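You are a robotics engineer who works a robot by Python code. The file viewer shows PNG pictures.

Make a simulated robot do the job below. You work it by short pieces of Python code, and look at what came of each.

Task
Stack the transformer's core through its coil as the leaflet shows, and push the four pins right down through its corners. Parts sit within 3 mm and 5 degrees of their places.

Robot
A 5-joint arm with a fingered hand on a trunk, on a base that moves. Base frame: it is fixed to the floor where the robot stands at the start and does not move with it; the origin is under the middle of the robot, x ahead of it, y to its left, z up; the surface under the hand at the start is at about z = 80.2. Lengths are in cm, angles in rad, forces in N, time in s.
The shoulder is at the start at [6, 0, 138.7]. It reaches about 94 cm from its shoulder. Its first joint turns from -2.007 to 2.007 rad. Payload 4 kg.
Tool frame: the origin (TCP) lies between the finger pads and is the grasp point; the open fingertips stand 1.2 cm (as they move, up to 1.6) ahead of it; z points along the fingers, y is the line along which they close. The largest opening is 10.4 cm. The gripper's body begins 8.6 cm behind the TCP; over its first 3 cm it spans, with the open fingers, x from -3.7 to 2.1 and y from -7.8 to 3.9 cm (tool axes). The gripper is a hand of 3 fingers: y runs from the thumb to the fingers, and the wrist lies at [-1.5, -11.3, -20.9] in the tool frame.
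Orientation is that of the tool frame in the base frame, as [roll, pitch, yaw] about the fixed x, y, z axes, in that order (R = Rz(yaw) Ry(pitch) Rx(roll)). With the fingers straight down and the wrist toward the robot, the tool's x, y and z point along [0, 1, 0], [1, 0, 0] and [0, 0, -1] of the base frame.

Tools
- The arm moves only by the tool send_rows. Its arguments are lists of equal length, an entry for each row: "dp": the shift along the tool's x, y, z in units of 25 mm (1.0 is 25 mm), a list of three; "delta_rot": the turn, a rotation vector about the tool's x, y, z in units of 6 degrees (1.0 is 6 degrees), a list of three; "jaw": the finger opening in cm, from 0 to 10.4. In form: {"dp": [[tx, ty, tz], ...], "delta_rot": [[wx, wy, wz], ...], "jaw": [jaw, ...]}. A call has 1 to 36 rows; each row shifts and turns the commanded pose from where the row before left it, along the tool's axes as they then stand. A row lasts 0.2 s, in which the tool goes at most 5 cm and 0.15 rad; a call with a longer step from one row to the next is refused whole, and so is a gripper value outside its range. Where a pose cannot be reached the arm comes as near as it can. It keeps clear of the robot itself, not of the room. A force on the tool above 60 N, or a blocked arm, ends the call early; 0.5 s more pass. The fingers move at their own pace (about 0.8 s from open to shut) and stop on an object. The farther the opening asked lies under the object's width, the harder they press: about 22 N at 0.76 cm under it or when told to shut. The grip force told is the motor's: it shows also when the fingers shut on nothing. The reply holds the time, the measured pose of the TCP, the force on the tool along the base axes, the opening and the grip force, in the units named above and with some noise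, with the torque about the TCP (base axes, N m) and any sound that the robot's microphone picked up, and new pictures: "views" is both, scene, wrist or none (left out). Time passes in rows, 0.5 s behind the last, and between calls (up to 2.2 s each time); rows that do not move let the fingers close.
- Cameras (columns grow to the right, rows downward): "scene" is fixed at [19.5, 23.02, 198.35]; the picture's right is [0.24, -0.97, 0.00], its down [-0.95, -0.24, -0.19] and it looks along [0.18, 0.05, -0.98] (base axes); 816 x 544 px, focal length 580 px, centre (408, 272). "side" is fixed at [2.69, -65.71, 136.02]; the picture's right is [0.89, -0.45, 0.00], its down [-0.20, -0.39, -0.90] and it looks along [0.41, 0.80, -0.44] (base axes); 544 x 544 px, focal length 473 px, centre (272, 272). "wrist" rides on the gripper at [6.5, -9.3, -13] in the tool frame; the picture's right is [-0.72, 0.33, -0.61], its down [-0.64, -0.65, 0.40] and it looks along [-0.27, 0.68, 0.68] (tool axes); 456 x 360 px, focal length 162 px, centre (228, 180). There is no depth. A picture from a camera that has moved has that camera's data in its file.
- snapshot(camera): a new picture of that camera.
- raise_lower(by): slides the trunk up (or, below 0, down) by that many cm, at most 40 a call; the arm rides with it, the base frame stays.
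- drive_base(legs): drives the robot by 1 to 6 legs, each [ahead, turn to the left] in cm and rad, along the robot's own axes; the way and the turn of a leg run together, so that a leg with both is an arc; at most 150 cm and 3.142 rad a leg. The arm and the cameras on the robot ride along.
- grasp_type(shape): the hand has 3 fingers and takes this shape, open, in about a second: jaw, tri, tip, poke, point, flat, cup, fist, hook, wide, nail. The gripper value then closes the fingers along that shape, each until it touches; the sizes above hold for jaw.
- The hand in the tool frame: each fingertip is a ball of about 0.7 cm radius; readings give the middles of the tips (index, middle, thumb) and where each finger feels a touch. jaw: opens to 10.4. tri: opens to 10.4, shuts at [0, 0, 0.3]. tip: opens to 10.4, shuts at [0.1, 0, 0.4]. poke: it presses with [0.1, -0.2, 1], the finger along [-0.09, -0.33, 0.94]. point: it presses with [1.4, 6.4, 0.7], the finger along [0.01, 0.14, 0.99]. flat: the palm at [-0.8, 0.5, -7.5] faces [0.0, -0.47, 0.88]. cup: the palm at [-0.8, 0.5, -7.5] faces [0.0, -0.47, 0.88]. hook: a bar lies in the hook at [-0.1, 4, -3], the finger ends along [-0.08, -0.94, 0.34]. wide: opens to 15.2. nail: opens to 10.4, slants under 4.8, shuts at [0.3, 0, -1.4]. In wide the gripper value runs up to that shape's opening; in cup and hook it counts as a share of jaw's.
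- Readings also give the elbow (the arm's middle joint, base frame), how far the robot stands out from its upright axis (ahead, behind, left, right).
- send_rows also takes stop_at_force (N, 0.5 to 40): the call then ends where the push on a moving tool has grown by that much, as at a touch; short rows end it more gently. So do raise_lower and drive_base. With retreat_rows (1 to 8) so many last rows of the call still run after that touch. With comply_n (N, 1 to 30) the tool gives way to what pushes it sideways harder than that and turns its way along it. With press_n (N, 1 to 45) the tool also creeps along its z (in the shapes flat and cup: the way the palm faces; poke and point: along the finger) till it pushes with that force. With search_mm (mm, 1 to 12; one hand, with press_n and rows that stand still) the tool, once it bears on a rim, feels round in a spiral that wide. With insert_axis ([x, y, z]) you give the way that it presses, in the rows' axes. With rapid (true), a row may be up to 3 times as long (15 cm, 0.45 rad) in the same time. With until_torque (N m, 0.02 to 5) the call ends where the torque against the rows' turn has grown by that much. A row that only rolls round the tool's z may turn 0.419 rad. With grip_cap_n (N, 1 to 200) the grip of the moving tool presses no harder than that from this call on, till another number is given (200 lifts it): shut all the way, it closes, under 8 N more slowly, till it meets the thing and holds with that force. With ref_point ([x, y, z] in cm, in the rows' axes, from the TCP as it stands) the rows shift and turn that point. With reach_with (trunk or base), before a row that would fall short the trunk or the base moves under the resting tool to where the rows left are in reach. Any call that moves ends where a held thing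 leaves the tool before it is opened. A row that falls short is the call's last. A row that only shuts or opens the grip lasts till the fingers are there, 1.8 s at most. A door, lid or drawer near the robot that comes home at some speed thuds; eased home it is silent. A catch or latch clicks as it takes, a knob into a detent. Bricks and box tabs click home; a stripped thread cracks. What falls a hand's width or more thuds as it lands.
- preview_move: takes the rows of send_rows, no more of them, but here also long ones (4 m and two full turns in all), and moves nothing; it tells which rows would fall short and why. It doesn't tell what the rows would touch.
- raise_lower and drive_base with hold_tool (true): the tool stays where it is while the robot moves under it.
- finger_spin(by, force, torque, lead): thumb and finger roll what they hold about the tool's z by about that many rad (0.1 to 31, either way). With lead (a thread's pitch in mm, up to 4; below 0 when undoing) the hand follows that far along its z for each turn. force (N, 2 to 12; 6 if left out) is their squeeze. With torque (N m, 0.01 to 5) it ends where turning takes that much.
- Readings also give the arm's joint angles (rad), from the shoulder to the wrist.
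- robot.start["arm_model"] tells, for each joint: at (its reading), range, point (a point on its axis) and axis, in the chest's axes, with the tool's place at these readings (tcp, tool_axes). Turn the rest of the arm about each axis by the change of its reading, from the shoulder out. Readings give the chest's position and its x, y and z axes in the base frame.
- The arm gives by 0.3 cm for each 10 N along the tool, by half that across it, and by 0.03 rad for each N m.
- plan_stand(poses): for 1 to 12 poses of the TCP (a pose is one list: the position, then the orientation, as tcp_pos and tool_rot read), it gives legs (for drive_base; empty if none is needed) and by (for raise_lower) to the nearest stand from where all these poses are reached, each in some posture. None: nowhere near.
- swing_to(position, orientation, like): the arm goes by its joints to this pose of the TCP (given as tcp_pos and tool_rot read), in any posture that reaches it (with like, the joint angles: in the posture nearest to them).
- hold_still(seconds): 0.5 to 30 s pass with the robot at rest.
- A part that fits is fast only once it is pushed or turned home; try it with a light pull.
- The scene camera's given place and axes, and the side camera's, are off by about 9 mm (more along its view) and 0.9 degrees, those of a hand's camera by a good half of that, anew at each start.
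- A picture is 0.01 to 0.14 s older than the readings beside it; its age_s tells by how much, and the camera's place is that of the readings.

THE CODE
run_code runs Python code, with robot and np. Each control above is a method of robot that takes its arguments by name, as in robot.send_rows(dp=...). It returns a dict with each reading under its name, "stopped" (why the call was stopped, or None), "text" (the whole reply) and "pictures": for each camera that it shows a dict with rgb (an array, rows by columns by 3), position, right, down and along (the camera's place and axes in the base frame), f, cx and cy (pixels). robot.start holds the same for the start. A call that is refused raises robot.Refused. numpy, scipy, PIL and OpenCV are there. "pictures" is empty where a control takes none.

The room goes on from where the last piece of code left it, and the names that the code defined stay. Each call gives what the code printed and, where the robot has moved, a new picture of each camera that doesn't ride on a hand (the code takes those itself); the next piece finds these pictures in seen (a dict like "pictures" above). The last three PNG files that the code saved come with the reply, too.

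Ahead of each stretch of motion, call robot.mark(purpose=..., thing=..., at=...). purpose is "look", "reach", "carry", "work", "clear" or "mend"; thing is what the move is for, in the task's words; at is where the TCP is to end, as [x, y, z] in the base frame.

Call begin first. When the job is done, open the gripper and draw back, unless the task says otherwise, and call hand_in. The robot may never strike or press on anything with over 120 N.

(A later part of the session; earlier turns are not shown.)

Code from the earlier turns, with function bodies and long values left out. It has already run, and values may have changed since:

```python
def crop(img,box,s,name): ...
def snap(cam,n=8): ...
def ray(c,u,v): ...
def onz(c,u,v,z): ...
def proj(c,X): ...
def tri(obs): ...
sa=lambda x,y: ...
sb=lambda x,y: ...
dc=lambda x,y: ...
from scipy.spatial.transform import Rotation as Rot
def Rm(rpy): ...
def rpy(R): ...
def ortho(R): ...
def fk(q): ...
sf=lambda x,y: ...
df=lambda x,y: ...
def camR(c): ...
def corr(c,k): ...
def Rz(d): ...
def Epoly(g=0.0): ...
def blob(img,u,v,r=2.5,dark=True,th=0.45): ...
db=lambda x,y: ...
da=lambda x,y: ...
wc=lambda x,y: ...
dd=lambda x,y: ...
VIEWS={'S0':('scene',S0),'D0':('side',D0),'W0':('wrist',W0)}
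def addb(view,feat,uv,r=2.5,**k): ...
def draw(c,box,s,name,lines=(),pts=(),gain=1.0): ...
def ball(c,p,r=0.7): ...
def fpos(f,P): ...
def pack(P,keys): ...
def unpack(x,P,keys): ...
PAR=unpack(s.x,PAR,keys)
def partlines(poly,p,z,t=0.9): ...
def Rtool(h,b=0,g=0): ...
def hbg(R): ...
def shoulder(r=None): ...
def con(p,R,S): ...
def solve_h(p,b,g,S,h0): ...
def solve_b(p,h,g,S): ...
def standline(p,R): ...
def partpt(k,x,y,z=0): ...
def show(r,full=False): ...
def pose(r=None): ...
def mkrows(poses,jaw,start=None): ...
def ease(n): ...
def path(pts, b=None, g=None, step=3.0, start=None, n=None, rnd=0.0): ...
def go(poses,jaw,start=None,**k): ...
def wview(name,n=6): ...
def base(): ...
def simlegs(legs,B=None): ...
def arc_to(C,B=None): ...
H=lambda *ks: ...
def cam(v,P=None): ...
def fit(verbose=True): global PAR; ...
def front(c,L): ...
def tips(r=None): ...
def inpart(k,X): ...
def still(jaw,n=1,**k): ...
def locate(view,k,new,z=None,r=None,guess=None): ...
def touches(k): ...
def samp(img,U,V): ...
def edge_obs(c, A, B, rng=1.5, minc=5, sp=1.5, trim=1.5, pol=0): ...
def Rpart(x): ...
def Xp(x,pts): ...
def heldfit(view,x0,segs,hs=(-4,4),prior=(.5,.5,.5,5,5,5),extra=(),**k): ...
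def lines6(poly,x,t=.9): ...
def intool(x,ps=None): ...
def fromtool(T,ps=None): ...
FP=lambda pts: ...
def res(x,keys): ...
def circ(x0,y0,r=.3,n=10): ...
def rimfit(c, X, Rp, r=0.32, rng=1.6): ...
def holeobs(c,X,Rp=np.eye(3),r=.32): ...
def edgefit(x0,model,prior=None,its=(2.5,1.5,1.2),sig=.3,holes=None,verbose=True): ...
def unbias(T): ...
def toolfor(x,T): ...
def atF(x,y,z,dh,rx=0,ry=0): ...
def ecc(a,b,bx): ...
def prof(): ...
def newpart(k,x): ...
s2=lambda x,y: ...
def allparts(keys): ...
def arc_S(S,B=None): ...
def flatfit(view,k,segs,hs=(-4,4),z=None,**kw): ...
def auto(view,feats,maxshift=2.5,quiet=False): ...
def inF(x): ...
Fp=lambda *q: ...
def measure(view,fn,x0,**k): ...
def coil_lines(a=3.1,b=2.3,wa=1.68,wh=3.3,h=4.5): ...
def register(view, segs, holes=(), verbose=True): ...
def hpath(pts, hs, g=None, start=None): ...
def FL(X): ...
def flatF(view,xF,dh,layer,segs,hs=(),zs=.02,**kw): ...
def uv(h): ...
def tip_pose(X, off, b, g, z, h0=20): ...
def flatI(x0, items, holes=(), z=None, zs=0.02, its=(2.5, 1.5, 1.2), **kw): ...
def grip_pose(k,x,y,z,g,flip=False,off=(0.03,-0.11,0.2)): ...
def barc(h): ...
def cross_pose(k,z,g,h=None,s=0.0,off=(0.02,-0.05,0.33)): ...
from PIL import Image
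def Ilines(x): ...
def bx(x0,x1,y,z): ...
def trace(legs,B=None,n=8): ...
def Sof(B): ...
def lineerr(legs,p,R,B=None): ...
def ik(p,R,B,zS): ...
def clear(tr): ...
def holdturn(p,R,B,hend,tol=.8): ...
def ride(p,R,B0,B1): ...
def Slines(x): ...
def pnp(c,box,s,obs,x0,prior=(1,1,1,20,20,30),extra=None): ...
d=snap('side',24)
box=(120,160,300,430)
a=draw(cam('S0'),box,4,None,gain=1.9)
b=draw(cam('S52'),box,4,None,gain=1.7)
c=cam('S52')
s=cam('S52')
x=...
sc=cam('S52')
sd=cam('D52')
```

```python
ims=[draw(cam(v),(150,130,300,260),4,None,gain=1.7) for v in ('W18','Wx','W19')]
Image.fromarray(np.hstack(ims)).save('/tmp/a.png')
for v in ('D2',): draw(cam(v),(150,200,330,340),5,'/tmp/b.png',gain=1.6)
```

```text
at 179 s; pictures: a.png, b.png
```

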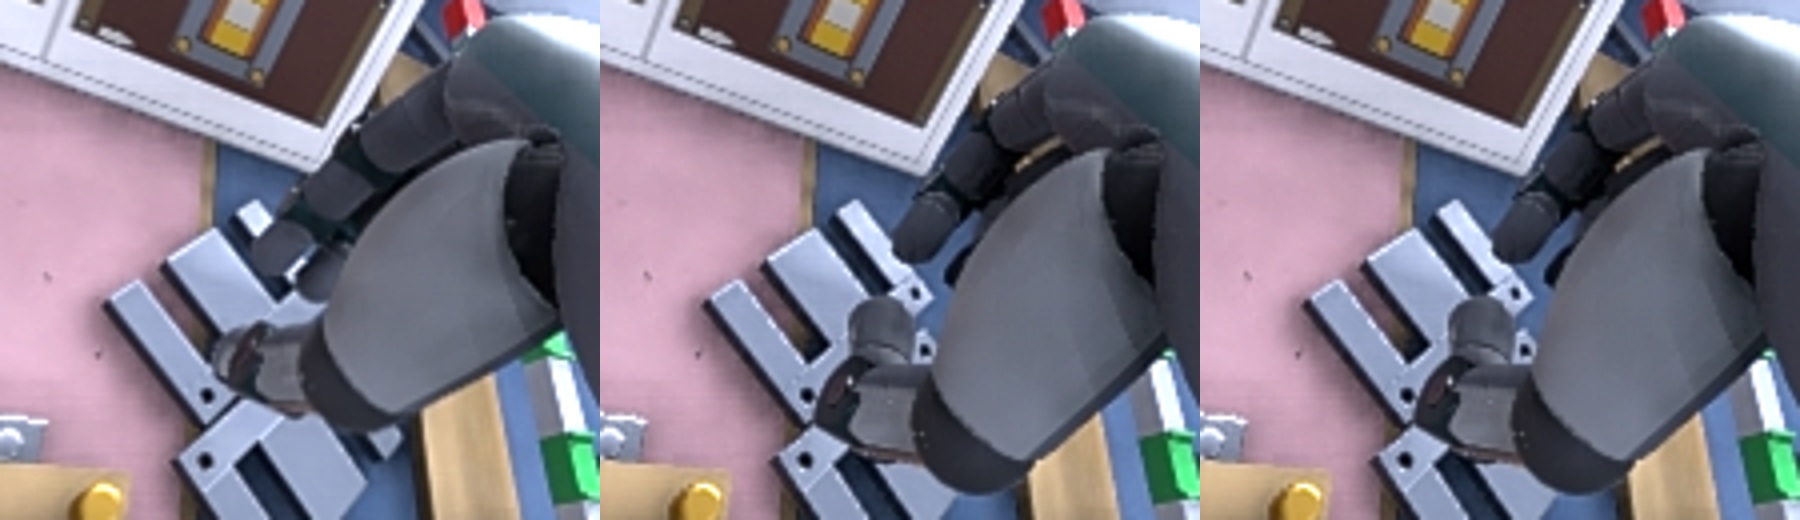

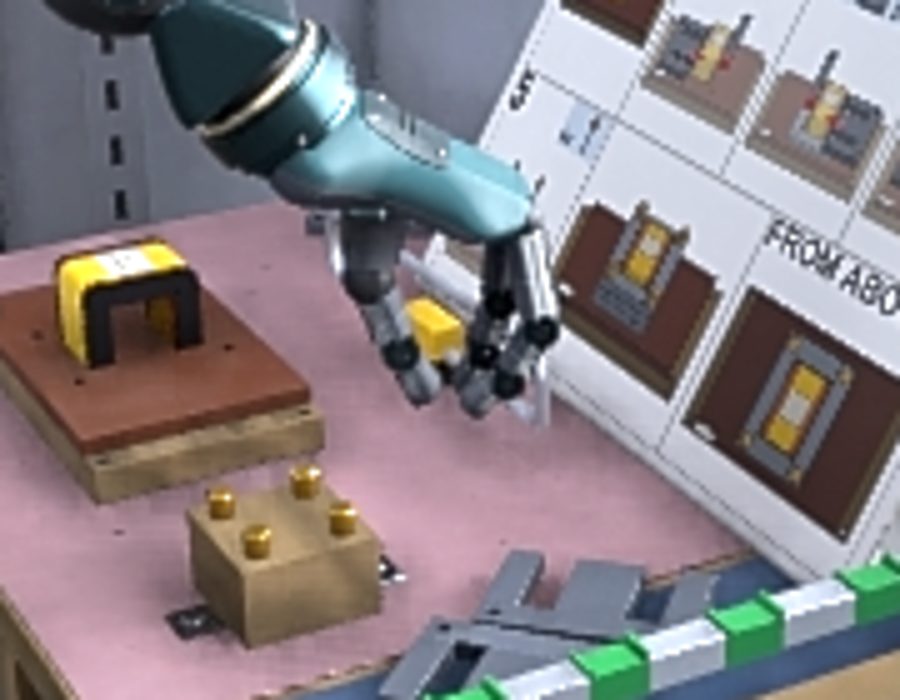

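```python
def barpush(x0,dth,s,side,n=12,r=0.78,sp=4.7):
    # tip-centre path that turns the bar by dth about its other end; side=+1: tip on the bar's +y face
    c=np.array(x0[:2]);th=x0[2];piv=c+Rz(th)[:2,:2]@[-np.sign(s)*sp,-side*.4]
    t0=c+Rz(th)[:2,:2]@[s,side*(.8+r)]
    rot=lambda P,a:piv+Rz(a)[:2,:2]@(P-piv)
    return [rot(t0,a) for a in np.linspace(0,dth,n+1)],np.r_[rot(c,dth),th+dth]
def pose_for(X,off,h,z,g=0):
    # feasible pose with heading h that puts the tool point off at X (xy) and height z
    S=shoulder();p=np.r_[X[:2],z];off=np.array(off)
    for i in range(5):
        R=Rtool(h,solve_b(p,h,g,S),g);p=np.r_[X[:2],z]-R@off
    return p,R
IDXN=np.array([0.1,2.9,-1.38])
tp,xf=barpush(PAR['I3'],59,2.0,-1);print(np.round(tp,1).tolist(),xf)
n0=Rz(PAR['I3'][2])[:2,1]
ps,Rs=pose_for(tp[0]-0.3*n0,IDXN,-36,81.1);print(ps,hbg(Rs))
robot.mark(purpose='reach',thing='near I bar, for the first layer',at=ps.round(1).tolist())
r=show(robot.raise_lower(by=10))
r=show(robot.grasp_type(shape='nail'))
pa=path([(36,50,95),(41,25,94),(42,3,93),ps+[0.5,0.5,9.5],ps+[0,0,3.2]],b=hbg(Rs)[1],g=0,step=3.6,rnd=8)
print(len(pa),max(np.linalg.norm(a[0]-b[0]) for a,b in zip(pa,pa[1:])),max(np.linalg.norm(Rot.from_matrix(a[1].T@b[1]).as_rotvec()) for a,b in zip(pa,pa[1:])))
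print(robot.preview_move(**mkrows(pa,4.5))['text'])
print(ik(*pose_for(tp[-1],IDXN,-20,81.1),base(),136))
```

```text
[[37.4, -14.0], [37.4, -13.4], [37.4, -12.8], [37.3, -12.2], [37.2, -11.6], [37.0, -11.1], [36.8, -10.5], [36.5, -10.0], [36.2, -9.5], [35.8, -9.0], [35.4, -8.5], [35.0, -8.1], [34.5, -7.8]] [32.35 -9.1  70.32]
[ 35.02 -12.67  79.72] [-36.     1.19  -0.  ]
stop: None | t 180.5 tcp [30.36, 63.53, 96.23] hbg [105.12 -27.5    0.08] F [-0.4, 0.1, -1.2] T [0.01, 0.01, -0.03] open 0.65 grip 0.0
   q [-1.714, 1.155, 0.0, 1.56, 0.0, -0.358, -0.712] base [5.94, 4.24, -0.422] S [ 11.27   1.82 135.86] tips [[0.09, 0.98, 0.48], [-0.84, -0.43, -4.75], [0.11, -1.01, 0.29]] {}
stop: None | t 181.4 tcp [30.38, 63.53, 96.16] hbg [105.18 -27.5   -0.03] F [0.5, -0.3, 0.1] T [-0.04, 0.02, 0.01] open 9.53 grip 0.1
   q [-1.714, 1.154, 0.0, 1.56, 0.0, -0.358, -0.712] base [5.94, 4.24, -0.422] S [ 11.26   1.81 135.86] tips [[-0.05, 5.5, 0.44], [-0.84, -0.43, -4.75], [0.05, -5.77, 0.25]] {}
24 4.7098388569313965 0.18064769333771996
would fall short: row 12, 13, 14, 15, 16, 17, 18, 19, 20, 21, 22, 23, 24 (row 12: the arm would meet the robot's body; short by 3.8 cm and 0.122 rad; another posture of the arm reaches the last pose; with reach_with the robot looks for a place from which the rows are in reach)
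fingertips at the last pose, as now bent (base frame): [[39.6, -16.0, 82.7], [34.2, -13.3, 87.8], [30.4, -9.2, 82.8]]
(array([ 0.03,  1.68,  2.24, -1.43, -0.13]), np.float64(0.001))
at 181 s; pictures: scene, side
```

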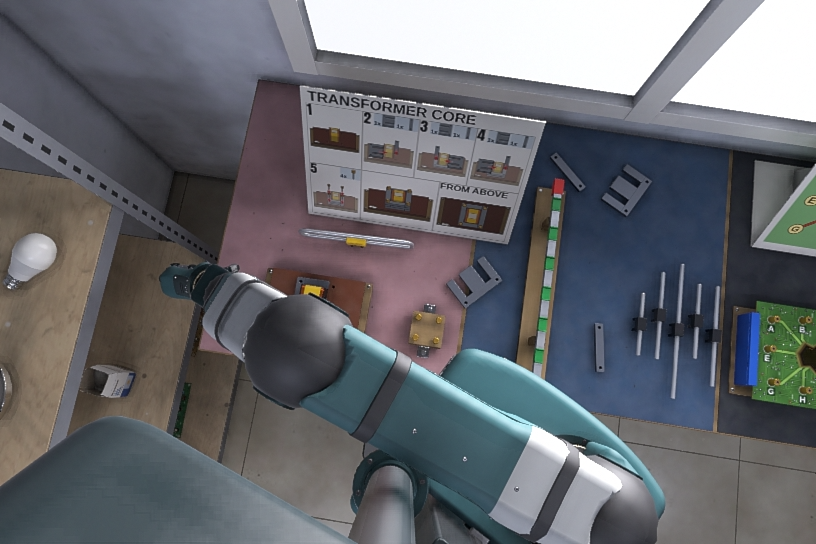

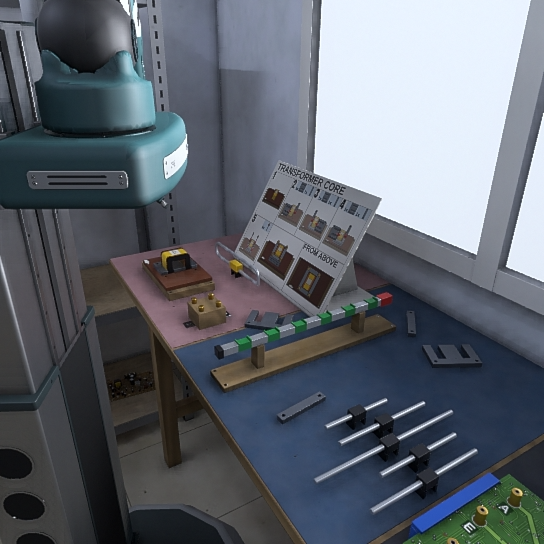

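```python
import re
def short(poses,jaw=4.5):
    t=robot.preview_move(**mkrows(poses,jaw))['text'];m=re.search(r'fall short: row (\d+)',t)
    return (int(m.group(1)),t.split('\n')[0][t.find('('):][:110]) if m else None
S=shoulder();p0,R0=pose();az0=np.degrees(np.arctan2(*(p0-S)[[1,0]]))
def pol(az,rr,z,b=0):
    q=np.r_[S[:2]+rr*np.array([np.cos(np.radians(az)),np.sin(np.radians(az))]),z];return q,Rtool(solve_h(q,b,0,S,az),b,0)
for az,z in ((40,93),(10,93),(-28,93),(-28,86),(-28,80),(10,86),(70,86)):
    pre=[pol(a,55,95) for a in np.linspace(az0,az,6)]+[pol(az,55,z)]
    rr=np.arange(50,19,-1.5);o=short(pre+[pol(az,x,z) for x in rr])
    print(az,z,None if o is None else (rr[o[0]-8],o[1]))
```

```text
40 93 (np.float64(36.5), "(row 17: the arm would meet the robot's body; short by 1.0 cm and 0.0 rad; no clear posture reaches the last p")
10 93 (np.float64(26.0), '(row 24: joint 3 at its end (1 is at the shoulder); short by 1.2 cm and 0.0 rad; the last pose is in reach wit')
-28 93 (np.float64(26.0), '(row 24: joint 3 at its end (1 is at the shoulder); short by 1.1 cm and 0.0 rad; the last pose is in reach wit')
-28 86 None
-28 80 None
10 86 None
70 86 (np.float64(29.0), "(row 22: the arm would meet the robot's body; short by 1.4 cm and 0.0 rad; the last pose is in reach with the ")
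at 181 s; pictures: scene, side
```

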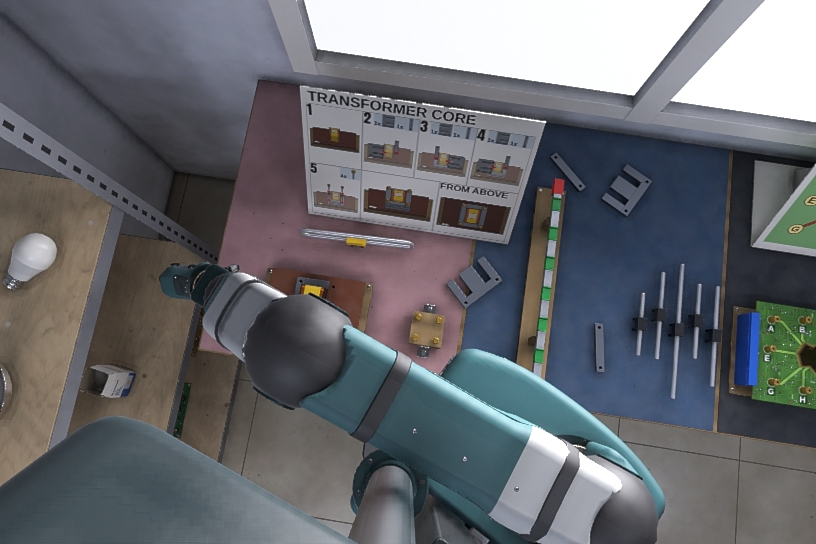

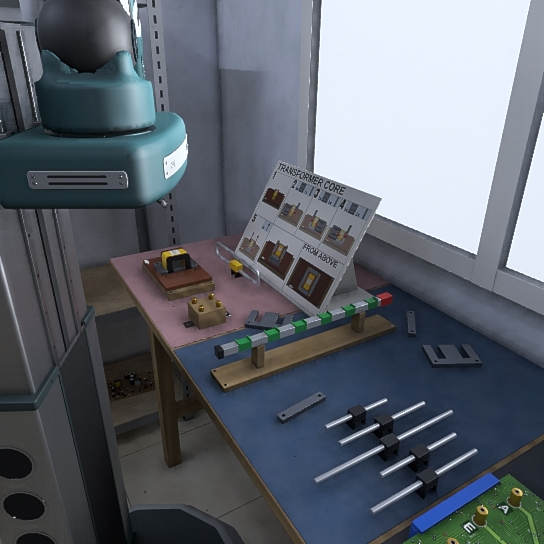

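```python
pa=path([(37,50,94),(45,30,91.5),(47,10,91.5),(41,-7,91),ps+[0.3,0,7.5],ps+[0,0,3.0]],b=hbg(Rs)[1],g=0,step=3.3,rnd=8)
print(len(pa),max(np.linalg.norm(a[0]-b[0]) for a,b in zip(pa,pa[1:])),max(np.linalg.norm(Rot.from_matrix(a[1].T@b[1]).as_rotvec()) for a,b in zip(pa,pa[1:])),short(pa))
print([q.round(1).tolist() for q,_ in pa[-10:]])
assert short(pa) is None
r=go(pa,4.5)
c=wview('W53');c=cam('W53')
xx=np.array([*PAR['I3'][:2],81.2,PAR['I3'][2],0,0])
draw(c,(110,110,310,290),5,'/tmp/a.png',lines=Ilines(xx),pts=list(tips()),gain=1.7)
d=snap('side');VIEWS['D53']=('side',d);draw(cam('D53'),(240,300,380,440),6,'/tmp/b.png',pts=list(tips()),gain=1.6)
```

```text
27 4.33607340410284 0.1458919363074972 None
[[44.9, 4.2, 91.3], [43.6, 0.5, 91.2], [42.4, -3.0, 91.1], [41.0, -6.0, 90.7], [39.3, -8.5, 89.8], [37.6, -10.3, 88.6], [36.4, -11.6, 87.1], [35.6, -12.2, 85.5], [35.2, -12.5, 84.0], [35.0, -12.7, 82.7]]
stop: None | t 187.4 tcp [35.3, -12.77, 82.7] hbg [-36.15   1.38  -0.15] F [-0.8, -0.8, -0.1] T [-0.01, -0.03, 0.0] open 4.49 grip 0.0
   q [0.175, 1.497, 0.0, 2.265, 0.0, -1.269, 0.038] base [5.94, 4.24, -0.422] S [ 11.25   1.77 135.86] tips [[0.11, 2.85, -1.4], [-0.84, -0.43, -4.75], [0.17, -3.17, -1.48]] {"joints allow a turn about the tool's z of": [0.0, 0.0]}
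   err pos [ 0.28 -0.1  -0.02] rot(deg) [ 0.06 -0.23  0.14] con 0.0034
at 187 s; pictures: scene, side, a.png, b.png
```

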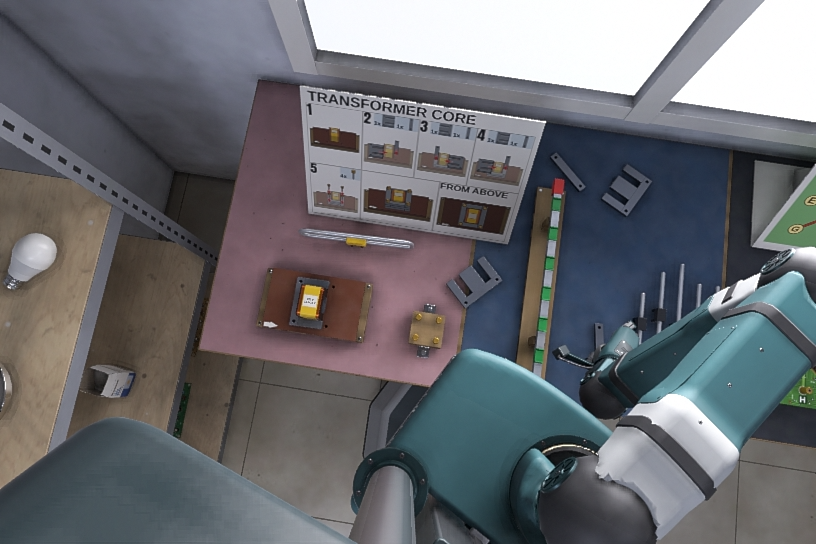

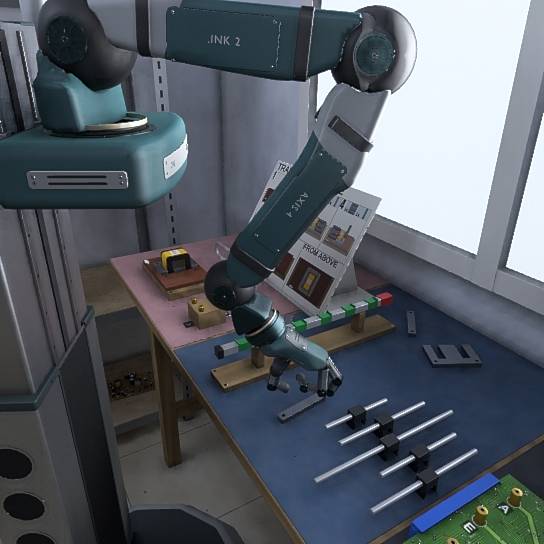

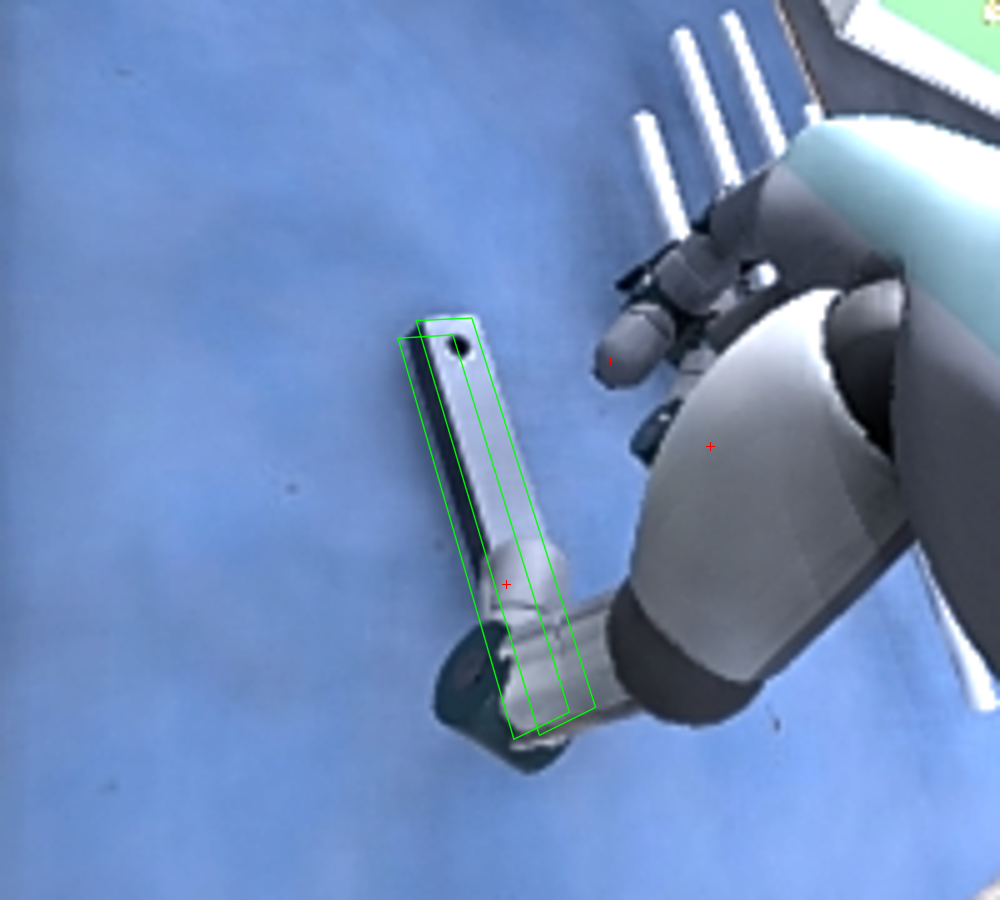

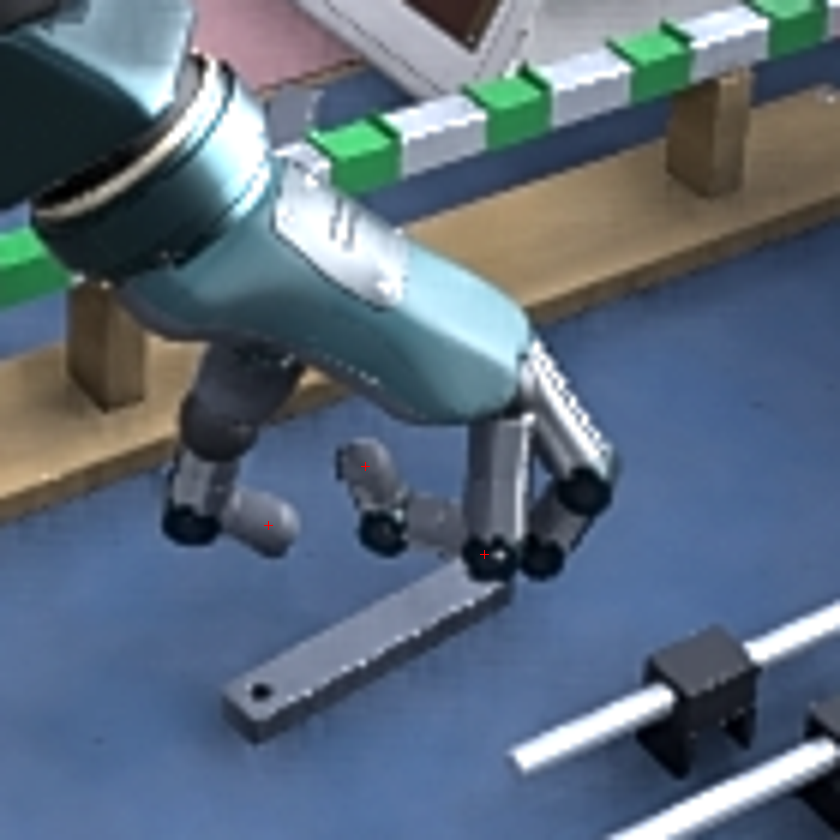

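```python
print(inpart('I3',tips()))
x=flatI(PAR['I3'],[('W53',(-1,.8),(4.6,.8)),('W53',(-1,-.8),(4.6,-.8)),('W53',(4.8,-.8),(4.8,.8))],holes=[('W53',4)])
PAR['I3b']=np.r_[x[:2],(x[2]+PAR['I3'][2])/2]
print(inpart('I3b',tips()))
p,R=pose();n0=Rz(PAR['I3b'][2])[:,1];t=inpart('I3b',tips());mid=(t[0,1]+t[2,1])/2
q=p-mid*n0
r=go([(q+[0,0,-dz],R) for dz in (.5,1.3,2.1,2.6,2.9,3.1,3.25,3.4,3.55)],4.5,stop_at_force=2)
print(inpart('I3b',tips()),touches('I3b'))
```

```text
[[ 2.22 -2.    2.91]
 [-0.77 -0.27  6.22]
 [-1.81  2.48  2.97]]
fit [35.182, -13.004, 11.153, 0.001] +- [0.03 0.02 0.42 0.02]
 seg res [0.05, -0.04, -0.14] [array([-0.03, -0.11])]
[[ 2.15 -1.84  2.91]
 [-0.84 -0.11  6.22]
 [-1.89  2.63  2.97]]
stop: stopped in row 9: the force on the tool changed by as much as was asked; the commanded pose now lies on the row's line, as far along as the tool got | t 190.0 tcp [35.28, -13.08, 79.56] hbg [-36.26   1.2   -0.03] F [-0.5, -0.3, 0.5] T [0.03, 0.04, -0.03] open 4.49 grip 0.0
   q [0.18, 1.585, 0.0, 2.162, 0.0, -1.251, 0.033] base [5.94, 4.24, -0.422] S [ 11.24   1.78 135.85] tips [[0.11, 2.85, -1.4], [-0.84, -0.43, -4.75], [0.17, -2.98, -1.47]] {'touch': [None, None, [-0.22, -2.47, -0.64]], "joints allow a turn about the tool's z of": [0.0, 0.0], 'stopped in row 9': "the force on the tool changed by as much as was asked; the commanded pose now lies on the row's line, as far along as the tool got"}
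   err pos [-0.1   0.08  0.41] rot(deg) [-0.07  0.19 -0.11] con 0.0065
[[ 2.07 -2.14 -0.24]
 [-0.9  -0.41  3.09]
 [-1.83  2.2  -0.17]] [None, None, array([-1.76,  1.57, -1.01])]
at 190 s; pictures: scene, side
```

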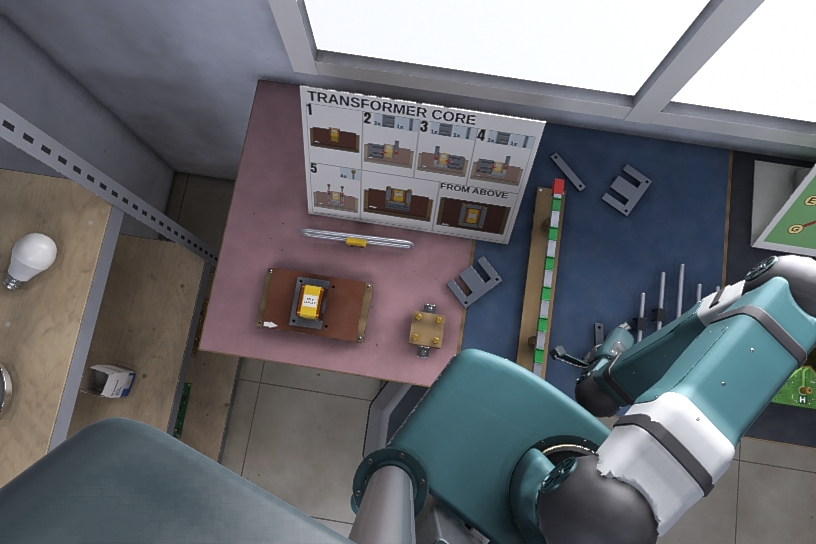

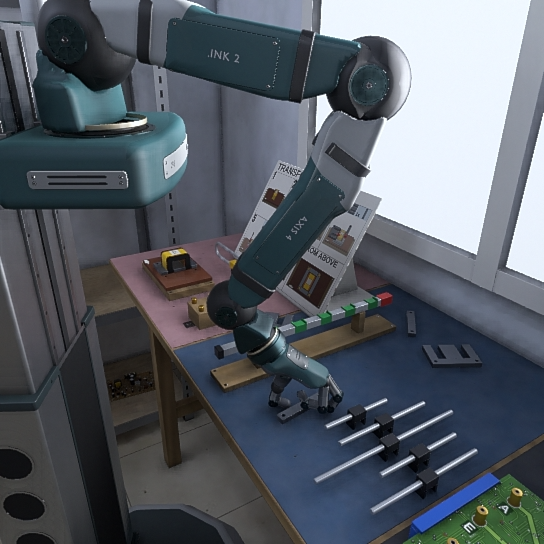

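```python
IDXN=np.array([0.1,2.87,-1.39])
tp,xf=barpush(PAR['I3b'],57,2.0,-1,n=10);print(xf)
hs=np.linspace(-35.5,-21,len(tp))
pa=[pose_for(t,IDXN,h,81.1) for t,h in zip(tp,hs)]
pe=pose_for(xf[:2],(0.15,-0.05,-1.4),-21,81.1)
print(short(pa+[pe]),pa[-1][0],pe[0],hbg(pe[1]))
robot.mark(purpose='work',thing='turn the near I bar square to the pinch',at=pe[0].round(1).tolist())
r=go(pa+[((pa[-1][0]+pe[0])/2,pe[1]),pe],[4.5]*(len(pa)+2))
c=wview('W54');c=cam('W54')
xx=np.array([*xf[:2],81.2,xf[2],0,0])
draw(c,(110,110,310,290),5,'/tmp/a.png',lines=Ilines(xx),pts=list(tips()),gain=1.7)
d=snap('side');VIEWS['D54']=('side',d);draw(cam('D54'),(220,300,360,440),6,'/tmp/b.png',pts=list(tips()),lines=Ilines(xx)[:1],gain=1.6)
```

```text
[32.61 -9.31 68.24]
None [32.07 -7.19 79.72] [32.54 -9.62 79.73] [-21.    -6.88  -0.  ]
stop: None | t 192.9 tcp [32.12, -7.7, 79.74] hbg [-20.92  -4.58   0.21] F [0.4, 0.3, 0.3] T [-0.01, 0.02, -0.03] open 4.52 grip 0.1
   q [0.045, 1.667, 0.0, 2.236, 0.0, -1.41, -0.134] base [5.94, 4.24, -0.422] S [ 11.26   1.78 135.86] tips [[0.06, 3.01, -1.37], [-0.84, -0.43, -4.75], [-0.03, -2.91, -1.52]] {'out of reach, approached as far as the arm can': "row 12 (row 12: the arm can't take that pose from this posture; short by 0.7 cm and 0.035 rad)", "joints allow a turn about the tool's z of": [0.0, 0.0]}
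   err pos [-0.42  1.92  0.01] rot(deg) [ 2.22 -0.63  0.08] con 0.0002
at 193 s; pictures: scene, side, a.png, b.png
```

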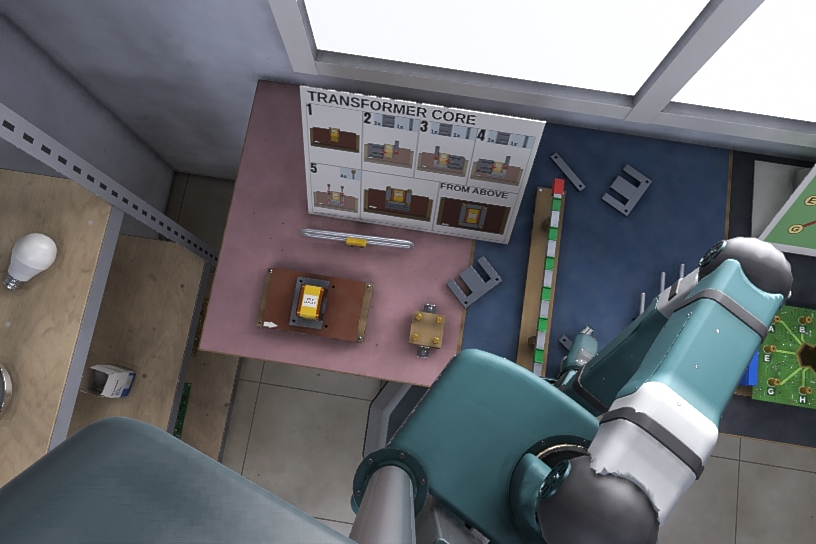

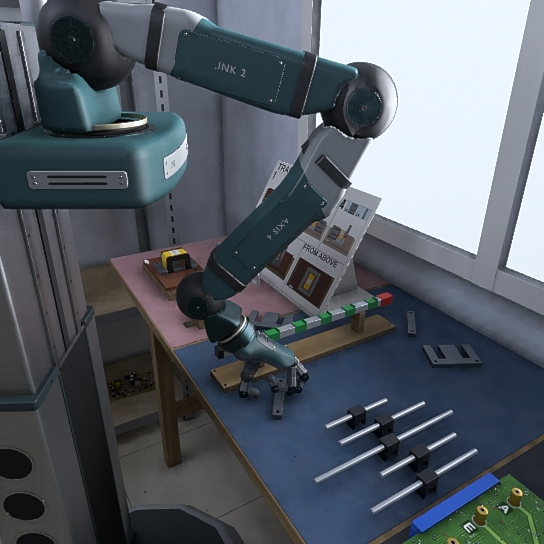

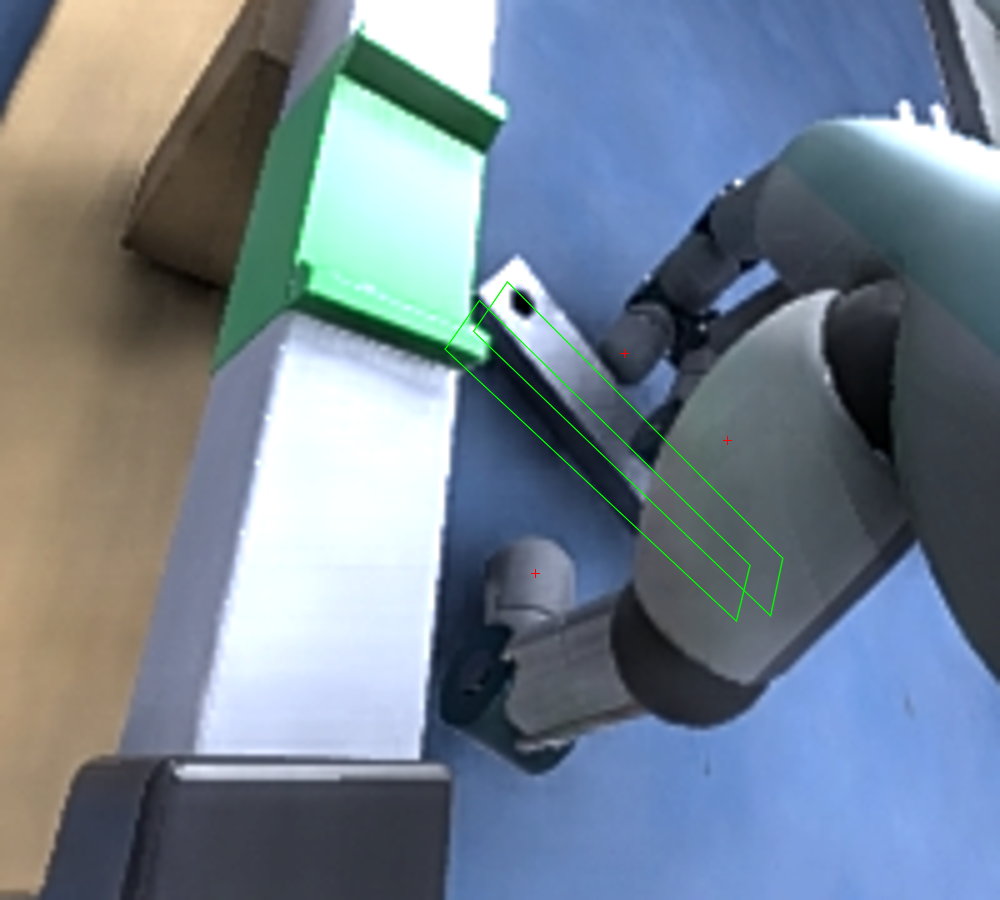

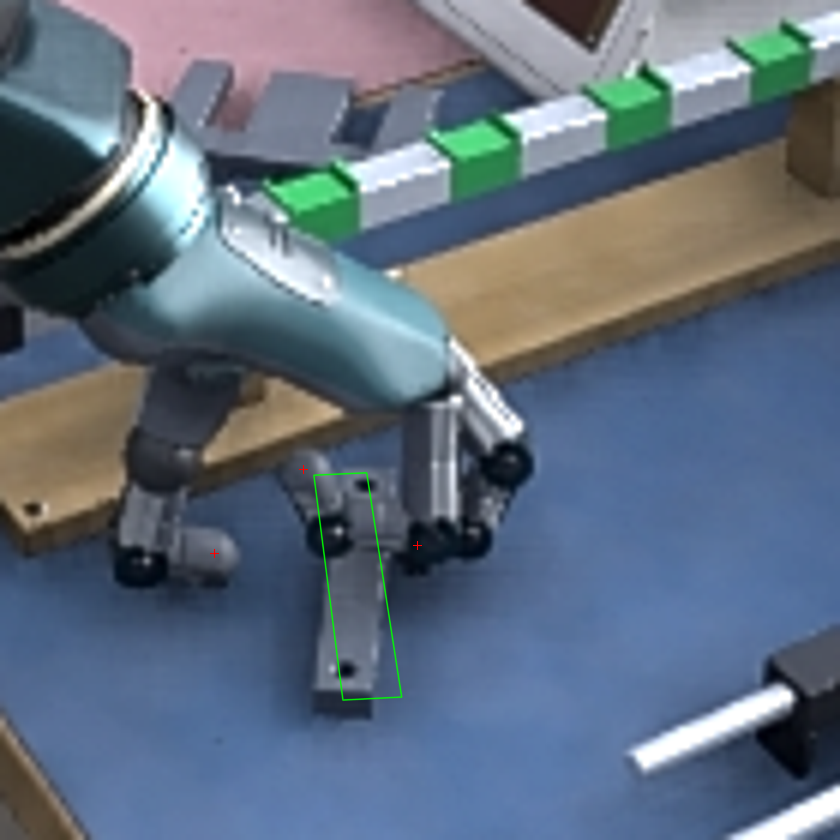

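```python
sd=cam('D54')
h1=onz(c,110+521/5,110+301/5,81.2);h1b=onz(sd,220+366/6,300+484/6,81.2);h2=onz(sd,220+346/6,300+669/6,81.2);print(h1,h1b,h2)
m=(h1+h2)/2;yaw=np.degrees(np.arctan2(*(h1-h2)[[1,0]]))
x=flatI([m[0],m[1],yaw],[('W54',(.5,.8),(4.2,.8)),('W54',(3,-.8),(4.6,-.8)),('W54',(4.8,-.8),(4.8,.6)),('D54',(-4.6,.8),(-1,.8)),('D54',(-4.6,-.8),(-1.5,-.8))],holes=[('W54',4),('D54',-4)])
PAR['I3c']=np.array(x);print(inpart('I3c',tips()))
for dth in (0,6,10):
    tp,xf=barpush(x,dth,2.0,-1,n=3);pe=pose_for(xf[:2],(0.15,-0.05,-1.4),xf[2]-90,81.1);print(xf,pe[0],hbg(pe[1]))
```

```text
[34.85 -5.54 81.2 ] [34.87 -5.61 81.2 ] [ 30.71 -12.43  81.2 ]
fit [32.761, -9.028, 59.102, -0.022] +- [0.02 0.01 0.34 0.03]
 seg res [0.11, 0.03, 0.04, 0.05, -0.13] [array([-0.02,  0.16]), array([ 0.04, -0.05])]
[[ 1.5  -1.71 -0.11]
 [ 0.29  1.56  3.34]
 [ 0.4   4.11  0.06]]
[32.76 -9.03 59.1 ] [32.73 -9.18 79.7 ] [-30.9    0.17  -0.  ]
[32.35 -8.76 65.1 ] [32.29 -9.   79.71] [-24.9   -3.75  -0.  ]
[32.05 -8.61 69.1 ] [31.99 -8.91 79.73] [-20.9   -6.41  -0.  ]
at 193 s; pictures: none, as the robot has not moved
```

```python
tp,xf=barpush(PAR['I3c'],12.5,1.6,-1,n=3,r=0.78);print(xf)
pa=[pose_for(t,IDXN,-21,81.08) for t in tp]
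xf=barpush(PAR['I3c'],11,1.6,-1,n=3)[1]
pe=pose_for(xf[:2],(0.2,-0.05,-1.4),-20,81.08)
p1=pa[-1][0];back=Rz(xf[2])[:,1]*-0.8
pa+=hpath([p1+back,(p1+back+pe[0])/2,pe[0]],[-20.7,-20.3,-20],g=0)
print(short(pa))
r=go(pa,[4.5]*4+[4.5,3.6,2.8])
c=wview('W55');c=cam('W55');d=snap('side');VIEWS['D55']=('side',d);sd=cam('D55')
x=flatI(xf,[('W55',(2,.8),(4.2,.8)),('W55',(2.5,-.8),(4.6,-.8)),('W55',(4.8,-.8),(4.8,.6)),('D55',(-4.6,.8),(-2.5,.8)),('D55',(-4.6,-.8),(-2.5,-.8))],holes=[('W55',4),('D55',-4)])
PAR['I3d']=np.array(x);print(inpart('I3d',tips()))
xx=np.array([*x[:2],81.2,x[2],0,0])
draw(c,(110,110,310,290),5,'/tmp/a.png',lines=Ilines(xx),pts=list(tips()),gain=1.7)
draw(sd,(220,300,360,440),6,'/tmp/b.png',pts=list(tips()),lines=Ilines(xx)[:1],gain=1.6)
```

```text
[31.87 -8.52 71.6 ]
None
stop: None | t 194.8 tcp [31.81, -9.0, 79.74] hbg [-20.19  -7.05  -0.2 ] F [-0.3, 0.0, 0.4] T [0.02, 0.03, 0.02] open 3.12 grip 0.0
   q [0.086, 1.669, 0.0, 2.231, 0.0, -1.415, -0.202] base [5.94, 4.24, -0.422] S [ 11.26   1.77 135.86] tips [[0.24, 2.23, -1.44], [-0.82, -0.43, -4.77], [0.11, -2.38, -1.55]] {"joints allow a turn about the tool's z of": [0.0, 0.0]}
   err pos [-0.09 -0.06  0.02] rot(deg) [-0.02 -0.21 -0.19] con 0.0036
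fit [31.869, -8.404, 69.127, -0.012] +- [0.02 0.01 0.26 0.03]
 seg res [0.03, 0.12, 0.08, 0.03, -0.04] [array([-0.  ,  0.18]), array([-0.06, -0.08])]
[[-0.14 -2.38 -0.06]
 [-0.81  0.29  3.37]
 [-0.31  2.23  0.05]]
at 195 s; pictures: scene, side, a.png, b.png
```

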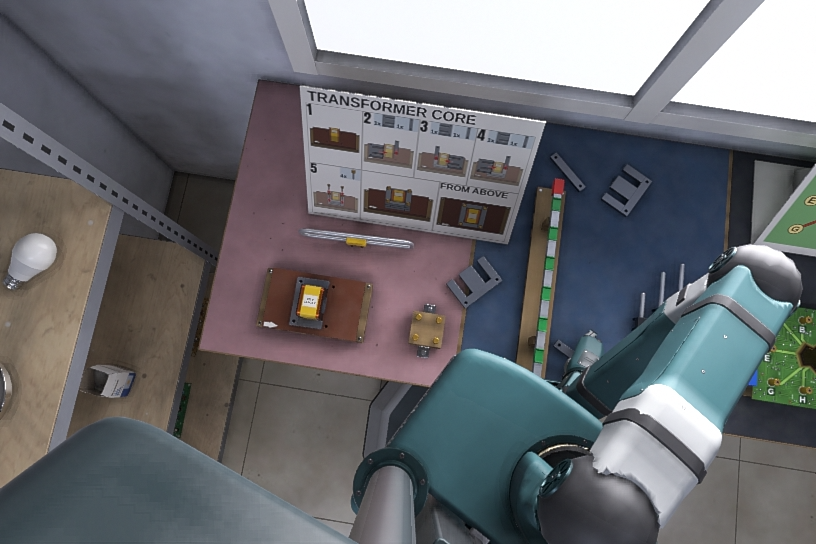

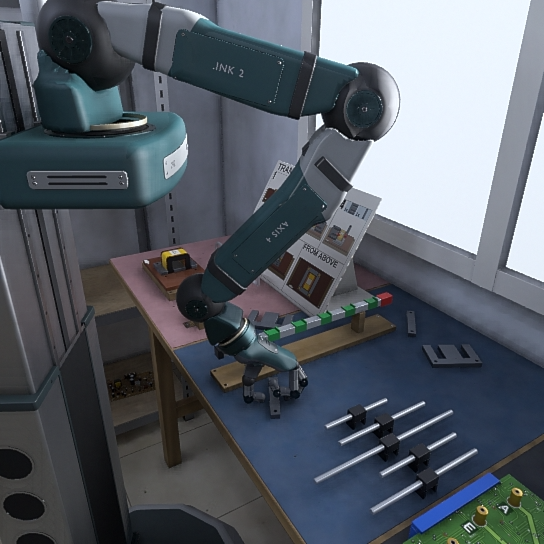

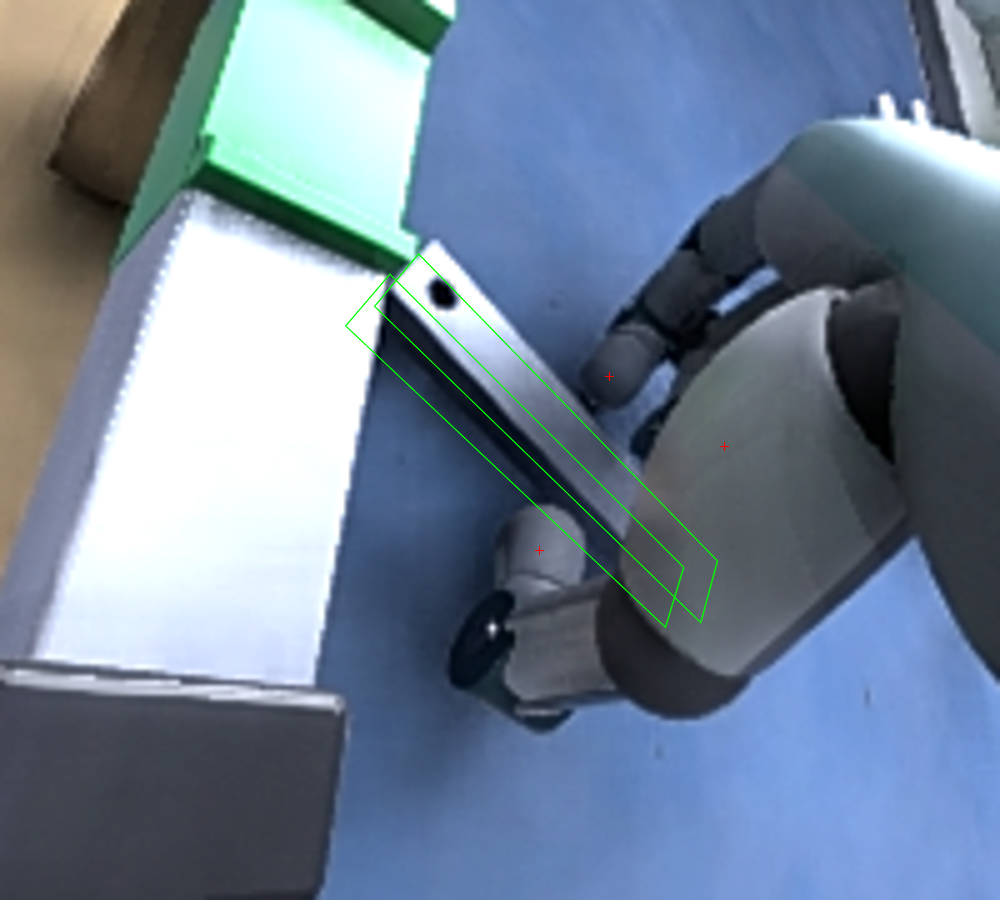

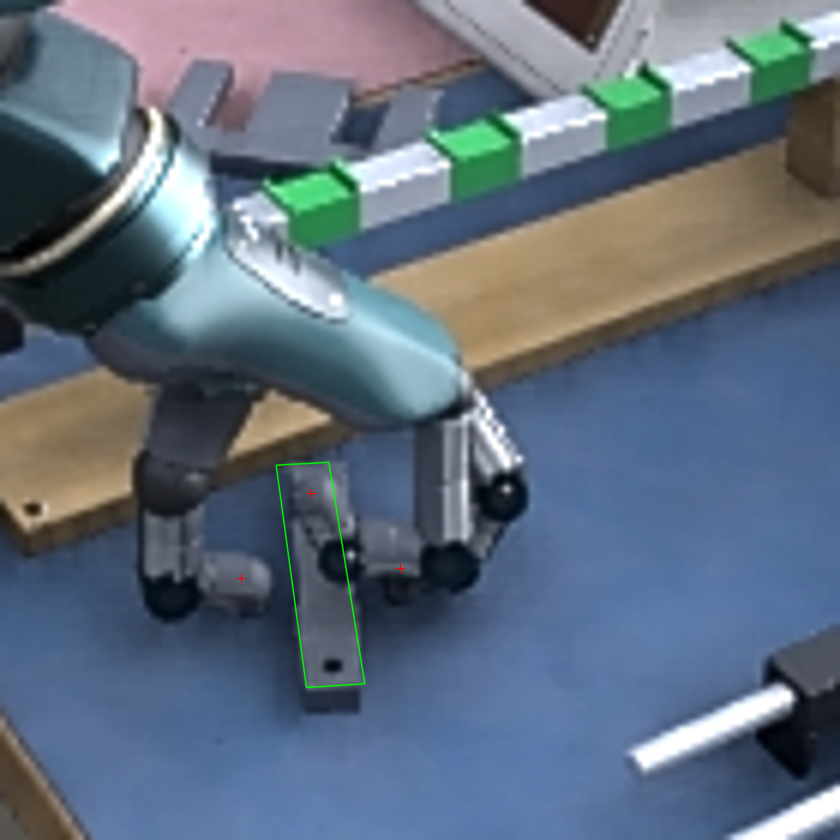

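```python
h1=onz(c,110+443/5,110+292/5,81.2);h2=onz(sd,220+333/6,300+665/6,81.2);print(h1,h2,np.linalg.norm(h1-h2))
m=(h1+h2)/2;yaw=np.degrees(np.arctan2(*(h1-h2)[[1,0]]))
x=flatI([m[0],m[1],yaw],[('W55',(2,.8),(4.2,.8)),('W55',(2.5,-.8),(4.6,-.8)),('W55',(4.8,-.8),(4.8,.6)),('D55',(-4.6,.8),(-2.5,.8)),('D55',(-4.6,-.8),(-2.5,-.8))],holes=[('W55',4),('D55',-4)],its=(1.5,1.2))
PAR['I3d']=np.array(x);print(inpart('I3d',tips()))
xx=np.array([*x[:2],81.2,x[2],0,0])
draw(c,(160,140,270,250),8,'/tmp/a.png',lines=Ilines(xx),pts=list(tips()),gain=1.7)
pe=pose_for(x[:2],(0.24,-0.05,-1.4),x[2]-90,81.05);print(pe[0],hbg(pe[1]))
```

```text
[33.82 -4.87 81.2 ] [ 30.46 -12.14  81.2 ] 8.004760416643602
fit [32.099, -8.509, 65.325, -0.005] +- [0.02 0.01 0.29 0.02]
 seg res [0.02, -0.0, -0.02, 0.33, 0.1] [array([-0.01,  0.07]), array([-0.12, -0.07])]
[[ 0.02 -2.13 -0.06]
 [-0.83  0.49  3.37]
 [-0.45  2.46  0.05]]
[32.   -8.83 79.67] [-24.67  -3.87  -0.  ]
at 195 s; pictures: a.png
```

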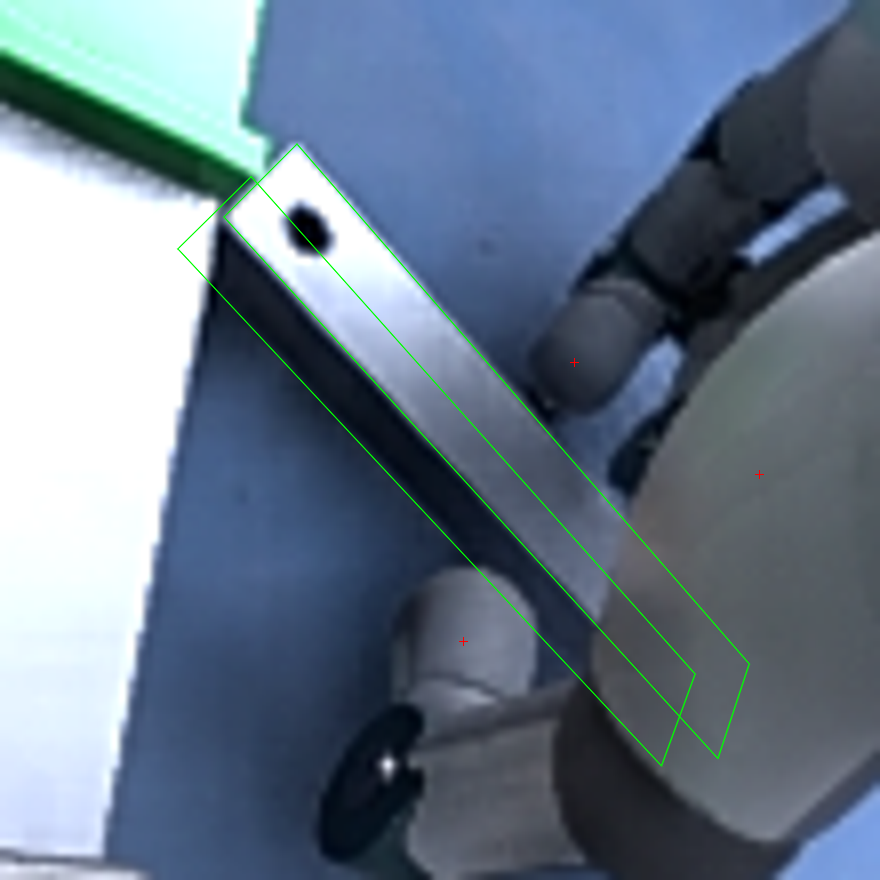

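```python
p,R=pose()
robot.mark(purpose='reach',thing='near I bar, for the first layer',at=pe[0].round(1).tolist())
r=go(hpath([(p+pe[0])/2,pe[0]-[0,0,.03]],[-22.5,-24.7],g=0),2.6)
r=show(robot.send_rows(dp=[[0,0,0]]*3,delta_rot=[[0,0,0]]*3,jaw=[2.6]*3,press_n=3))
r=show(robot.send_rows(dp=[[0,0,0]]*2,delta_rot=[[0,0,0]]*2,jaw=[0,0],press_n=3,grip_cap_n=6))
print(inpart('I3d',tips()),touches('I3d'))
c=wview('W56');c=cam('W56');d=snap('side');VIEWS['D56']=('side',d);sd=cam('D56')
draw(c,(160,140,270,250),8,'/tmp/a.png',lines=Ilines(xx),pts=list(tips()),gain=1.7)
draw(sd,(235,350,325,430),10,'/tmp/b.png',pts=list(tips()),lines=Ilines(xx)[:1],gain=1.8)
```

```text
stop: None | t 195.5 tcp [32.02, -8.81, 79.66] hbg [-24.17  -4.01   0.09] F [0.5, -0.5, 0.3] T [-0.02, -0.02, -0.01] open 2.68 grip 0.1
   q [0.089, 1.66, 0.0, 2.229, 0.0, -1.395, -0.117] base [5.94, 4.24, -0.422] S [ 11.25   1.77 135.86] tips [[0.23, 2.01, -1.48], [-0.82, -0.43, -4.77], [0.19, -2.09, -1.53]] {"joints allow a turn about the tool's z of": [0.0, 0.0]}
   err pos [0.02 0.02 0.02] rot(deg) [-0.1   0.15  0.53] con 0.0038
stop: None | t 196.5 tcp [32.08, -8.91, 79.47] hbg [-24.17  -4.07   0.09] F [0.4, -0.4, 3.5] T [-0.01, -0.06, -0.04] open 2.65 grip 0.0
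   q [0.091, 1.665, 0.0, 2.225, 0.0, -1.396, -0.119] base [5.95, 4.24, -0.422] S [ 11.25   1.78 135.86] tips [[0.23, 2.01, -1.48], [-0.82, -0.43, -4.77], [0.19, -2.09, -1.53]] {'mean force': [0.34, -0.27, 1.37], 'touch': [[0.53, 1.57, -0.68], None, None], "joints allow a turn about the tool's z of": [0.0, 0.0]}
stop: None | t 197.8 tcp [32.05, -8.99, 79.4] hbg [-24.17  -4.07   0.09] F [0.7, -0.8, 1.0] T [0.02, -0.02, 0.02] open 1.48 grip 6.3
   q [0.091, 1.663, 0.0, 2.225, 0.0, -1.395, -0.119] base [5.95, 4.24, -0.422] S [ 11.26   1.77 135.85] tips [[0.26, 1.12, -1.37], [-0.87, -0.34, -4.87], [0.1, -1.78, -1.52]] {'mean force': [1.66, -1.08, 2.97], 'touch': [[0.35, 1.01, -1.01], None, [0.21, -1.17, -1.63]], "joints allow a turn about the tool's z of": [0.0, 0.0]}
[[-0.09 -1.28 -0.46]
 [-0.98  0.17  3.12]
 [-0.27  1.62 -0.29]] [array([-0.03, -1.16, -0.82]), None, array([-0.14,  1.01, -0.19])]
at 198 s; pictures: scene, side, a.png, b.png
```

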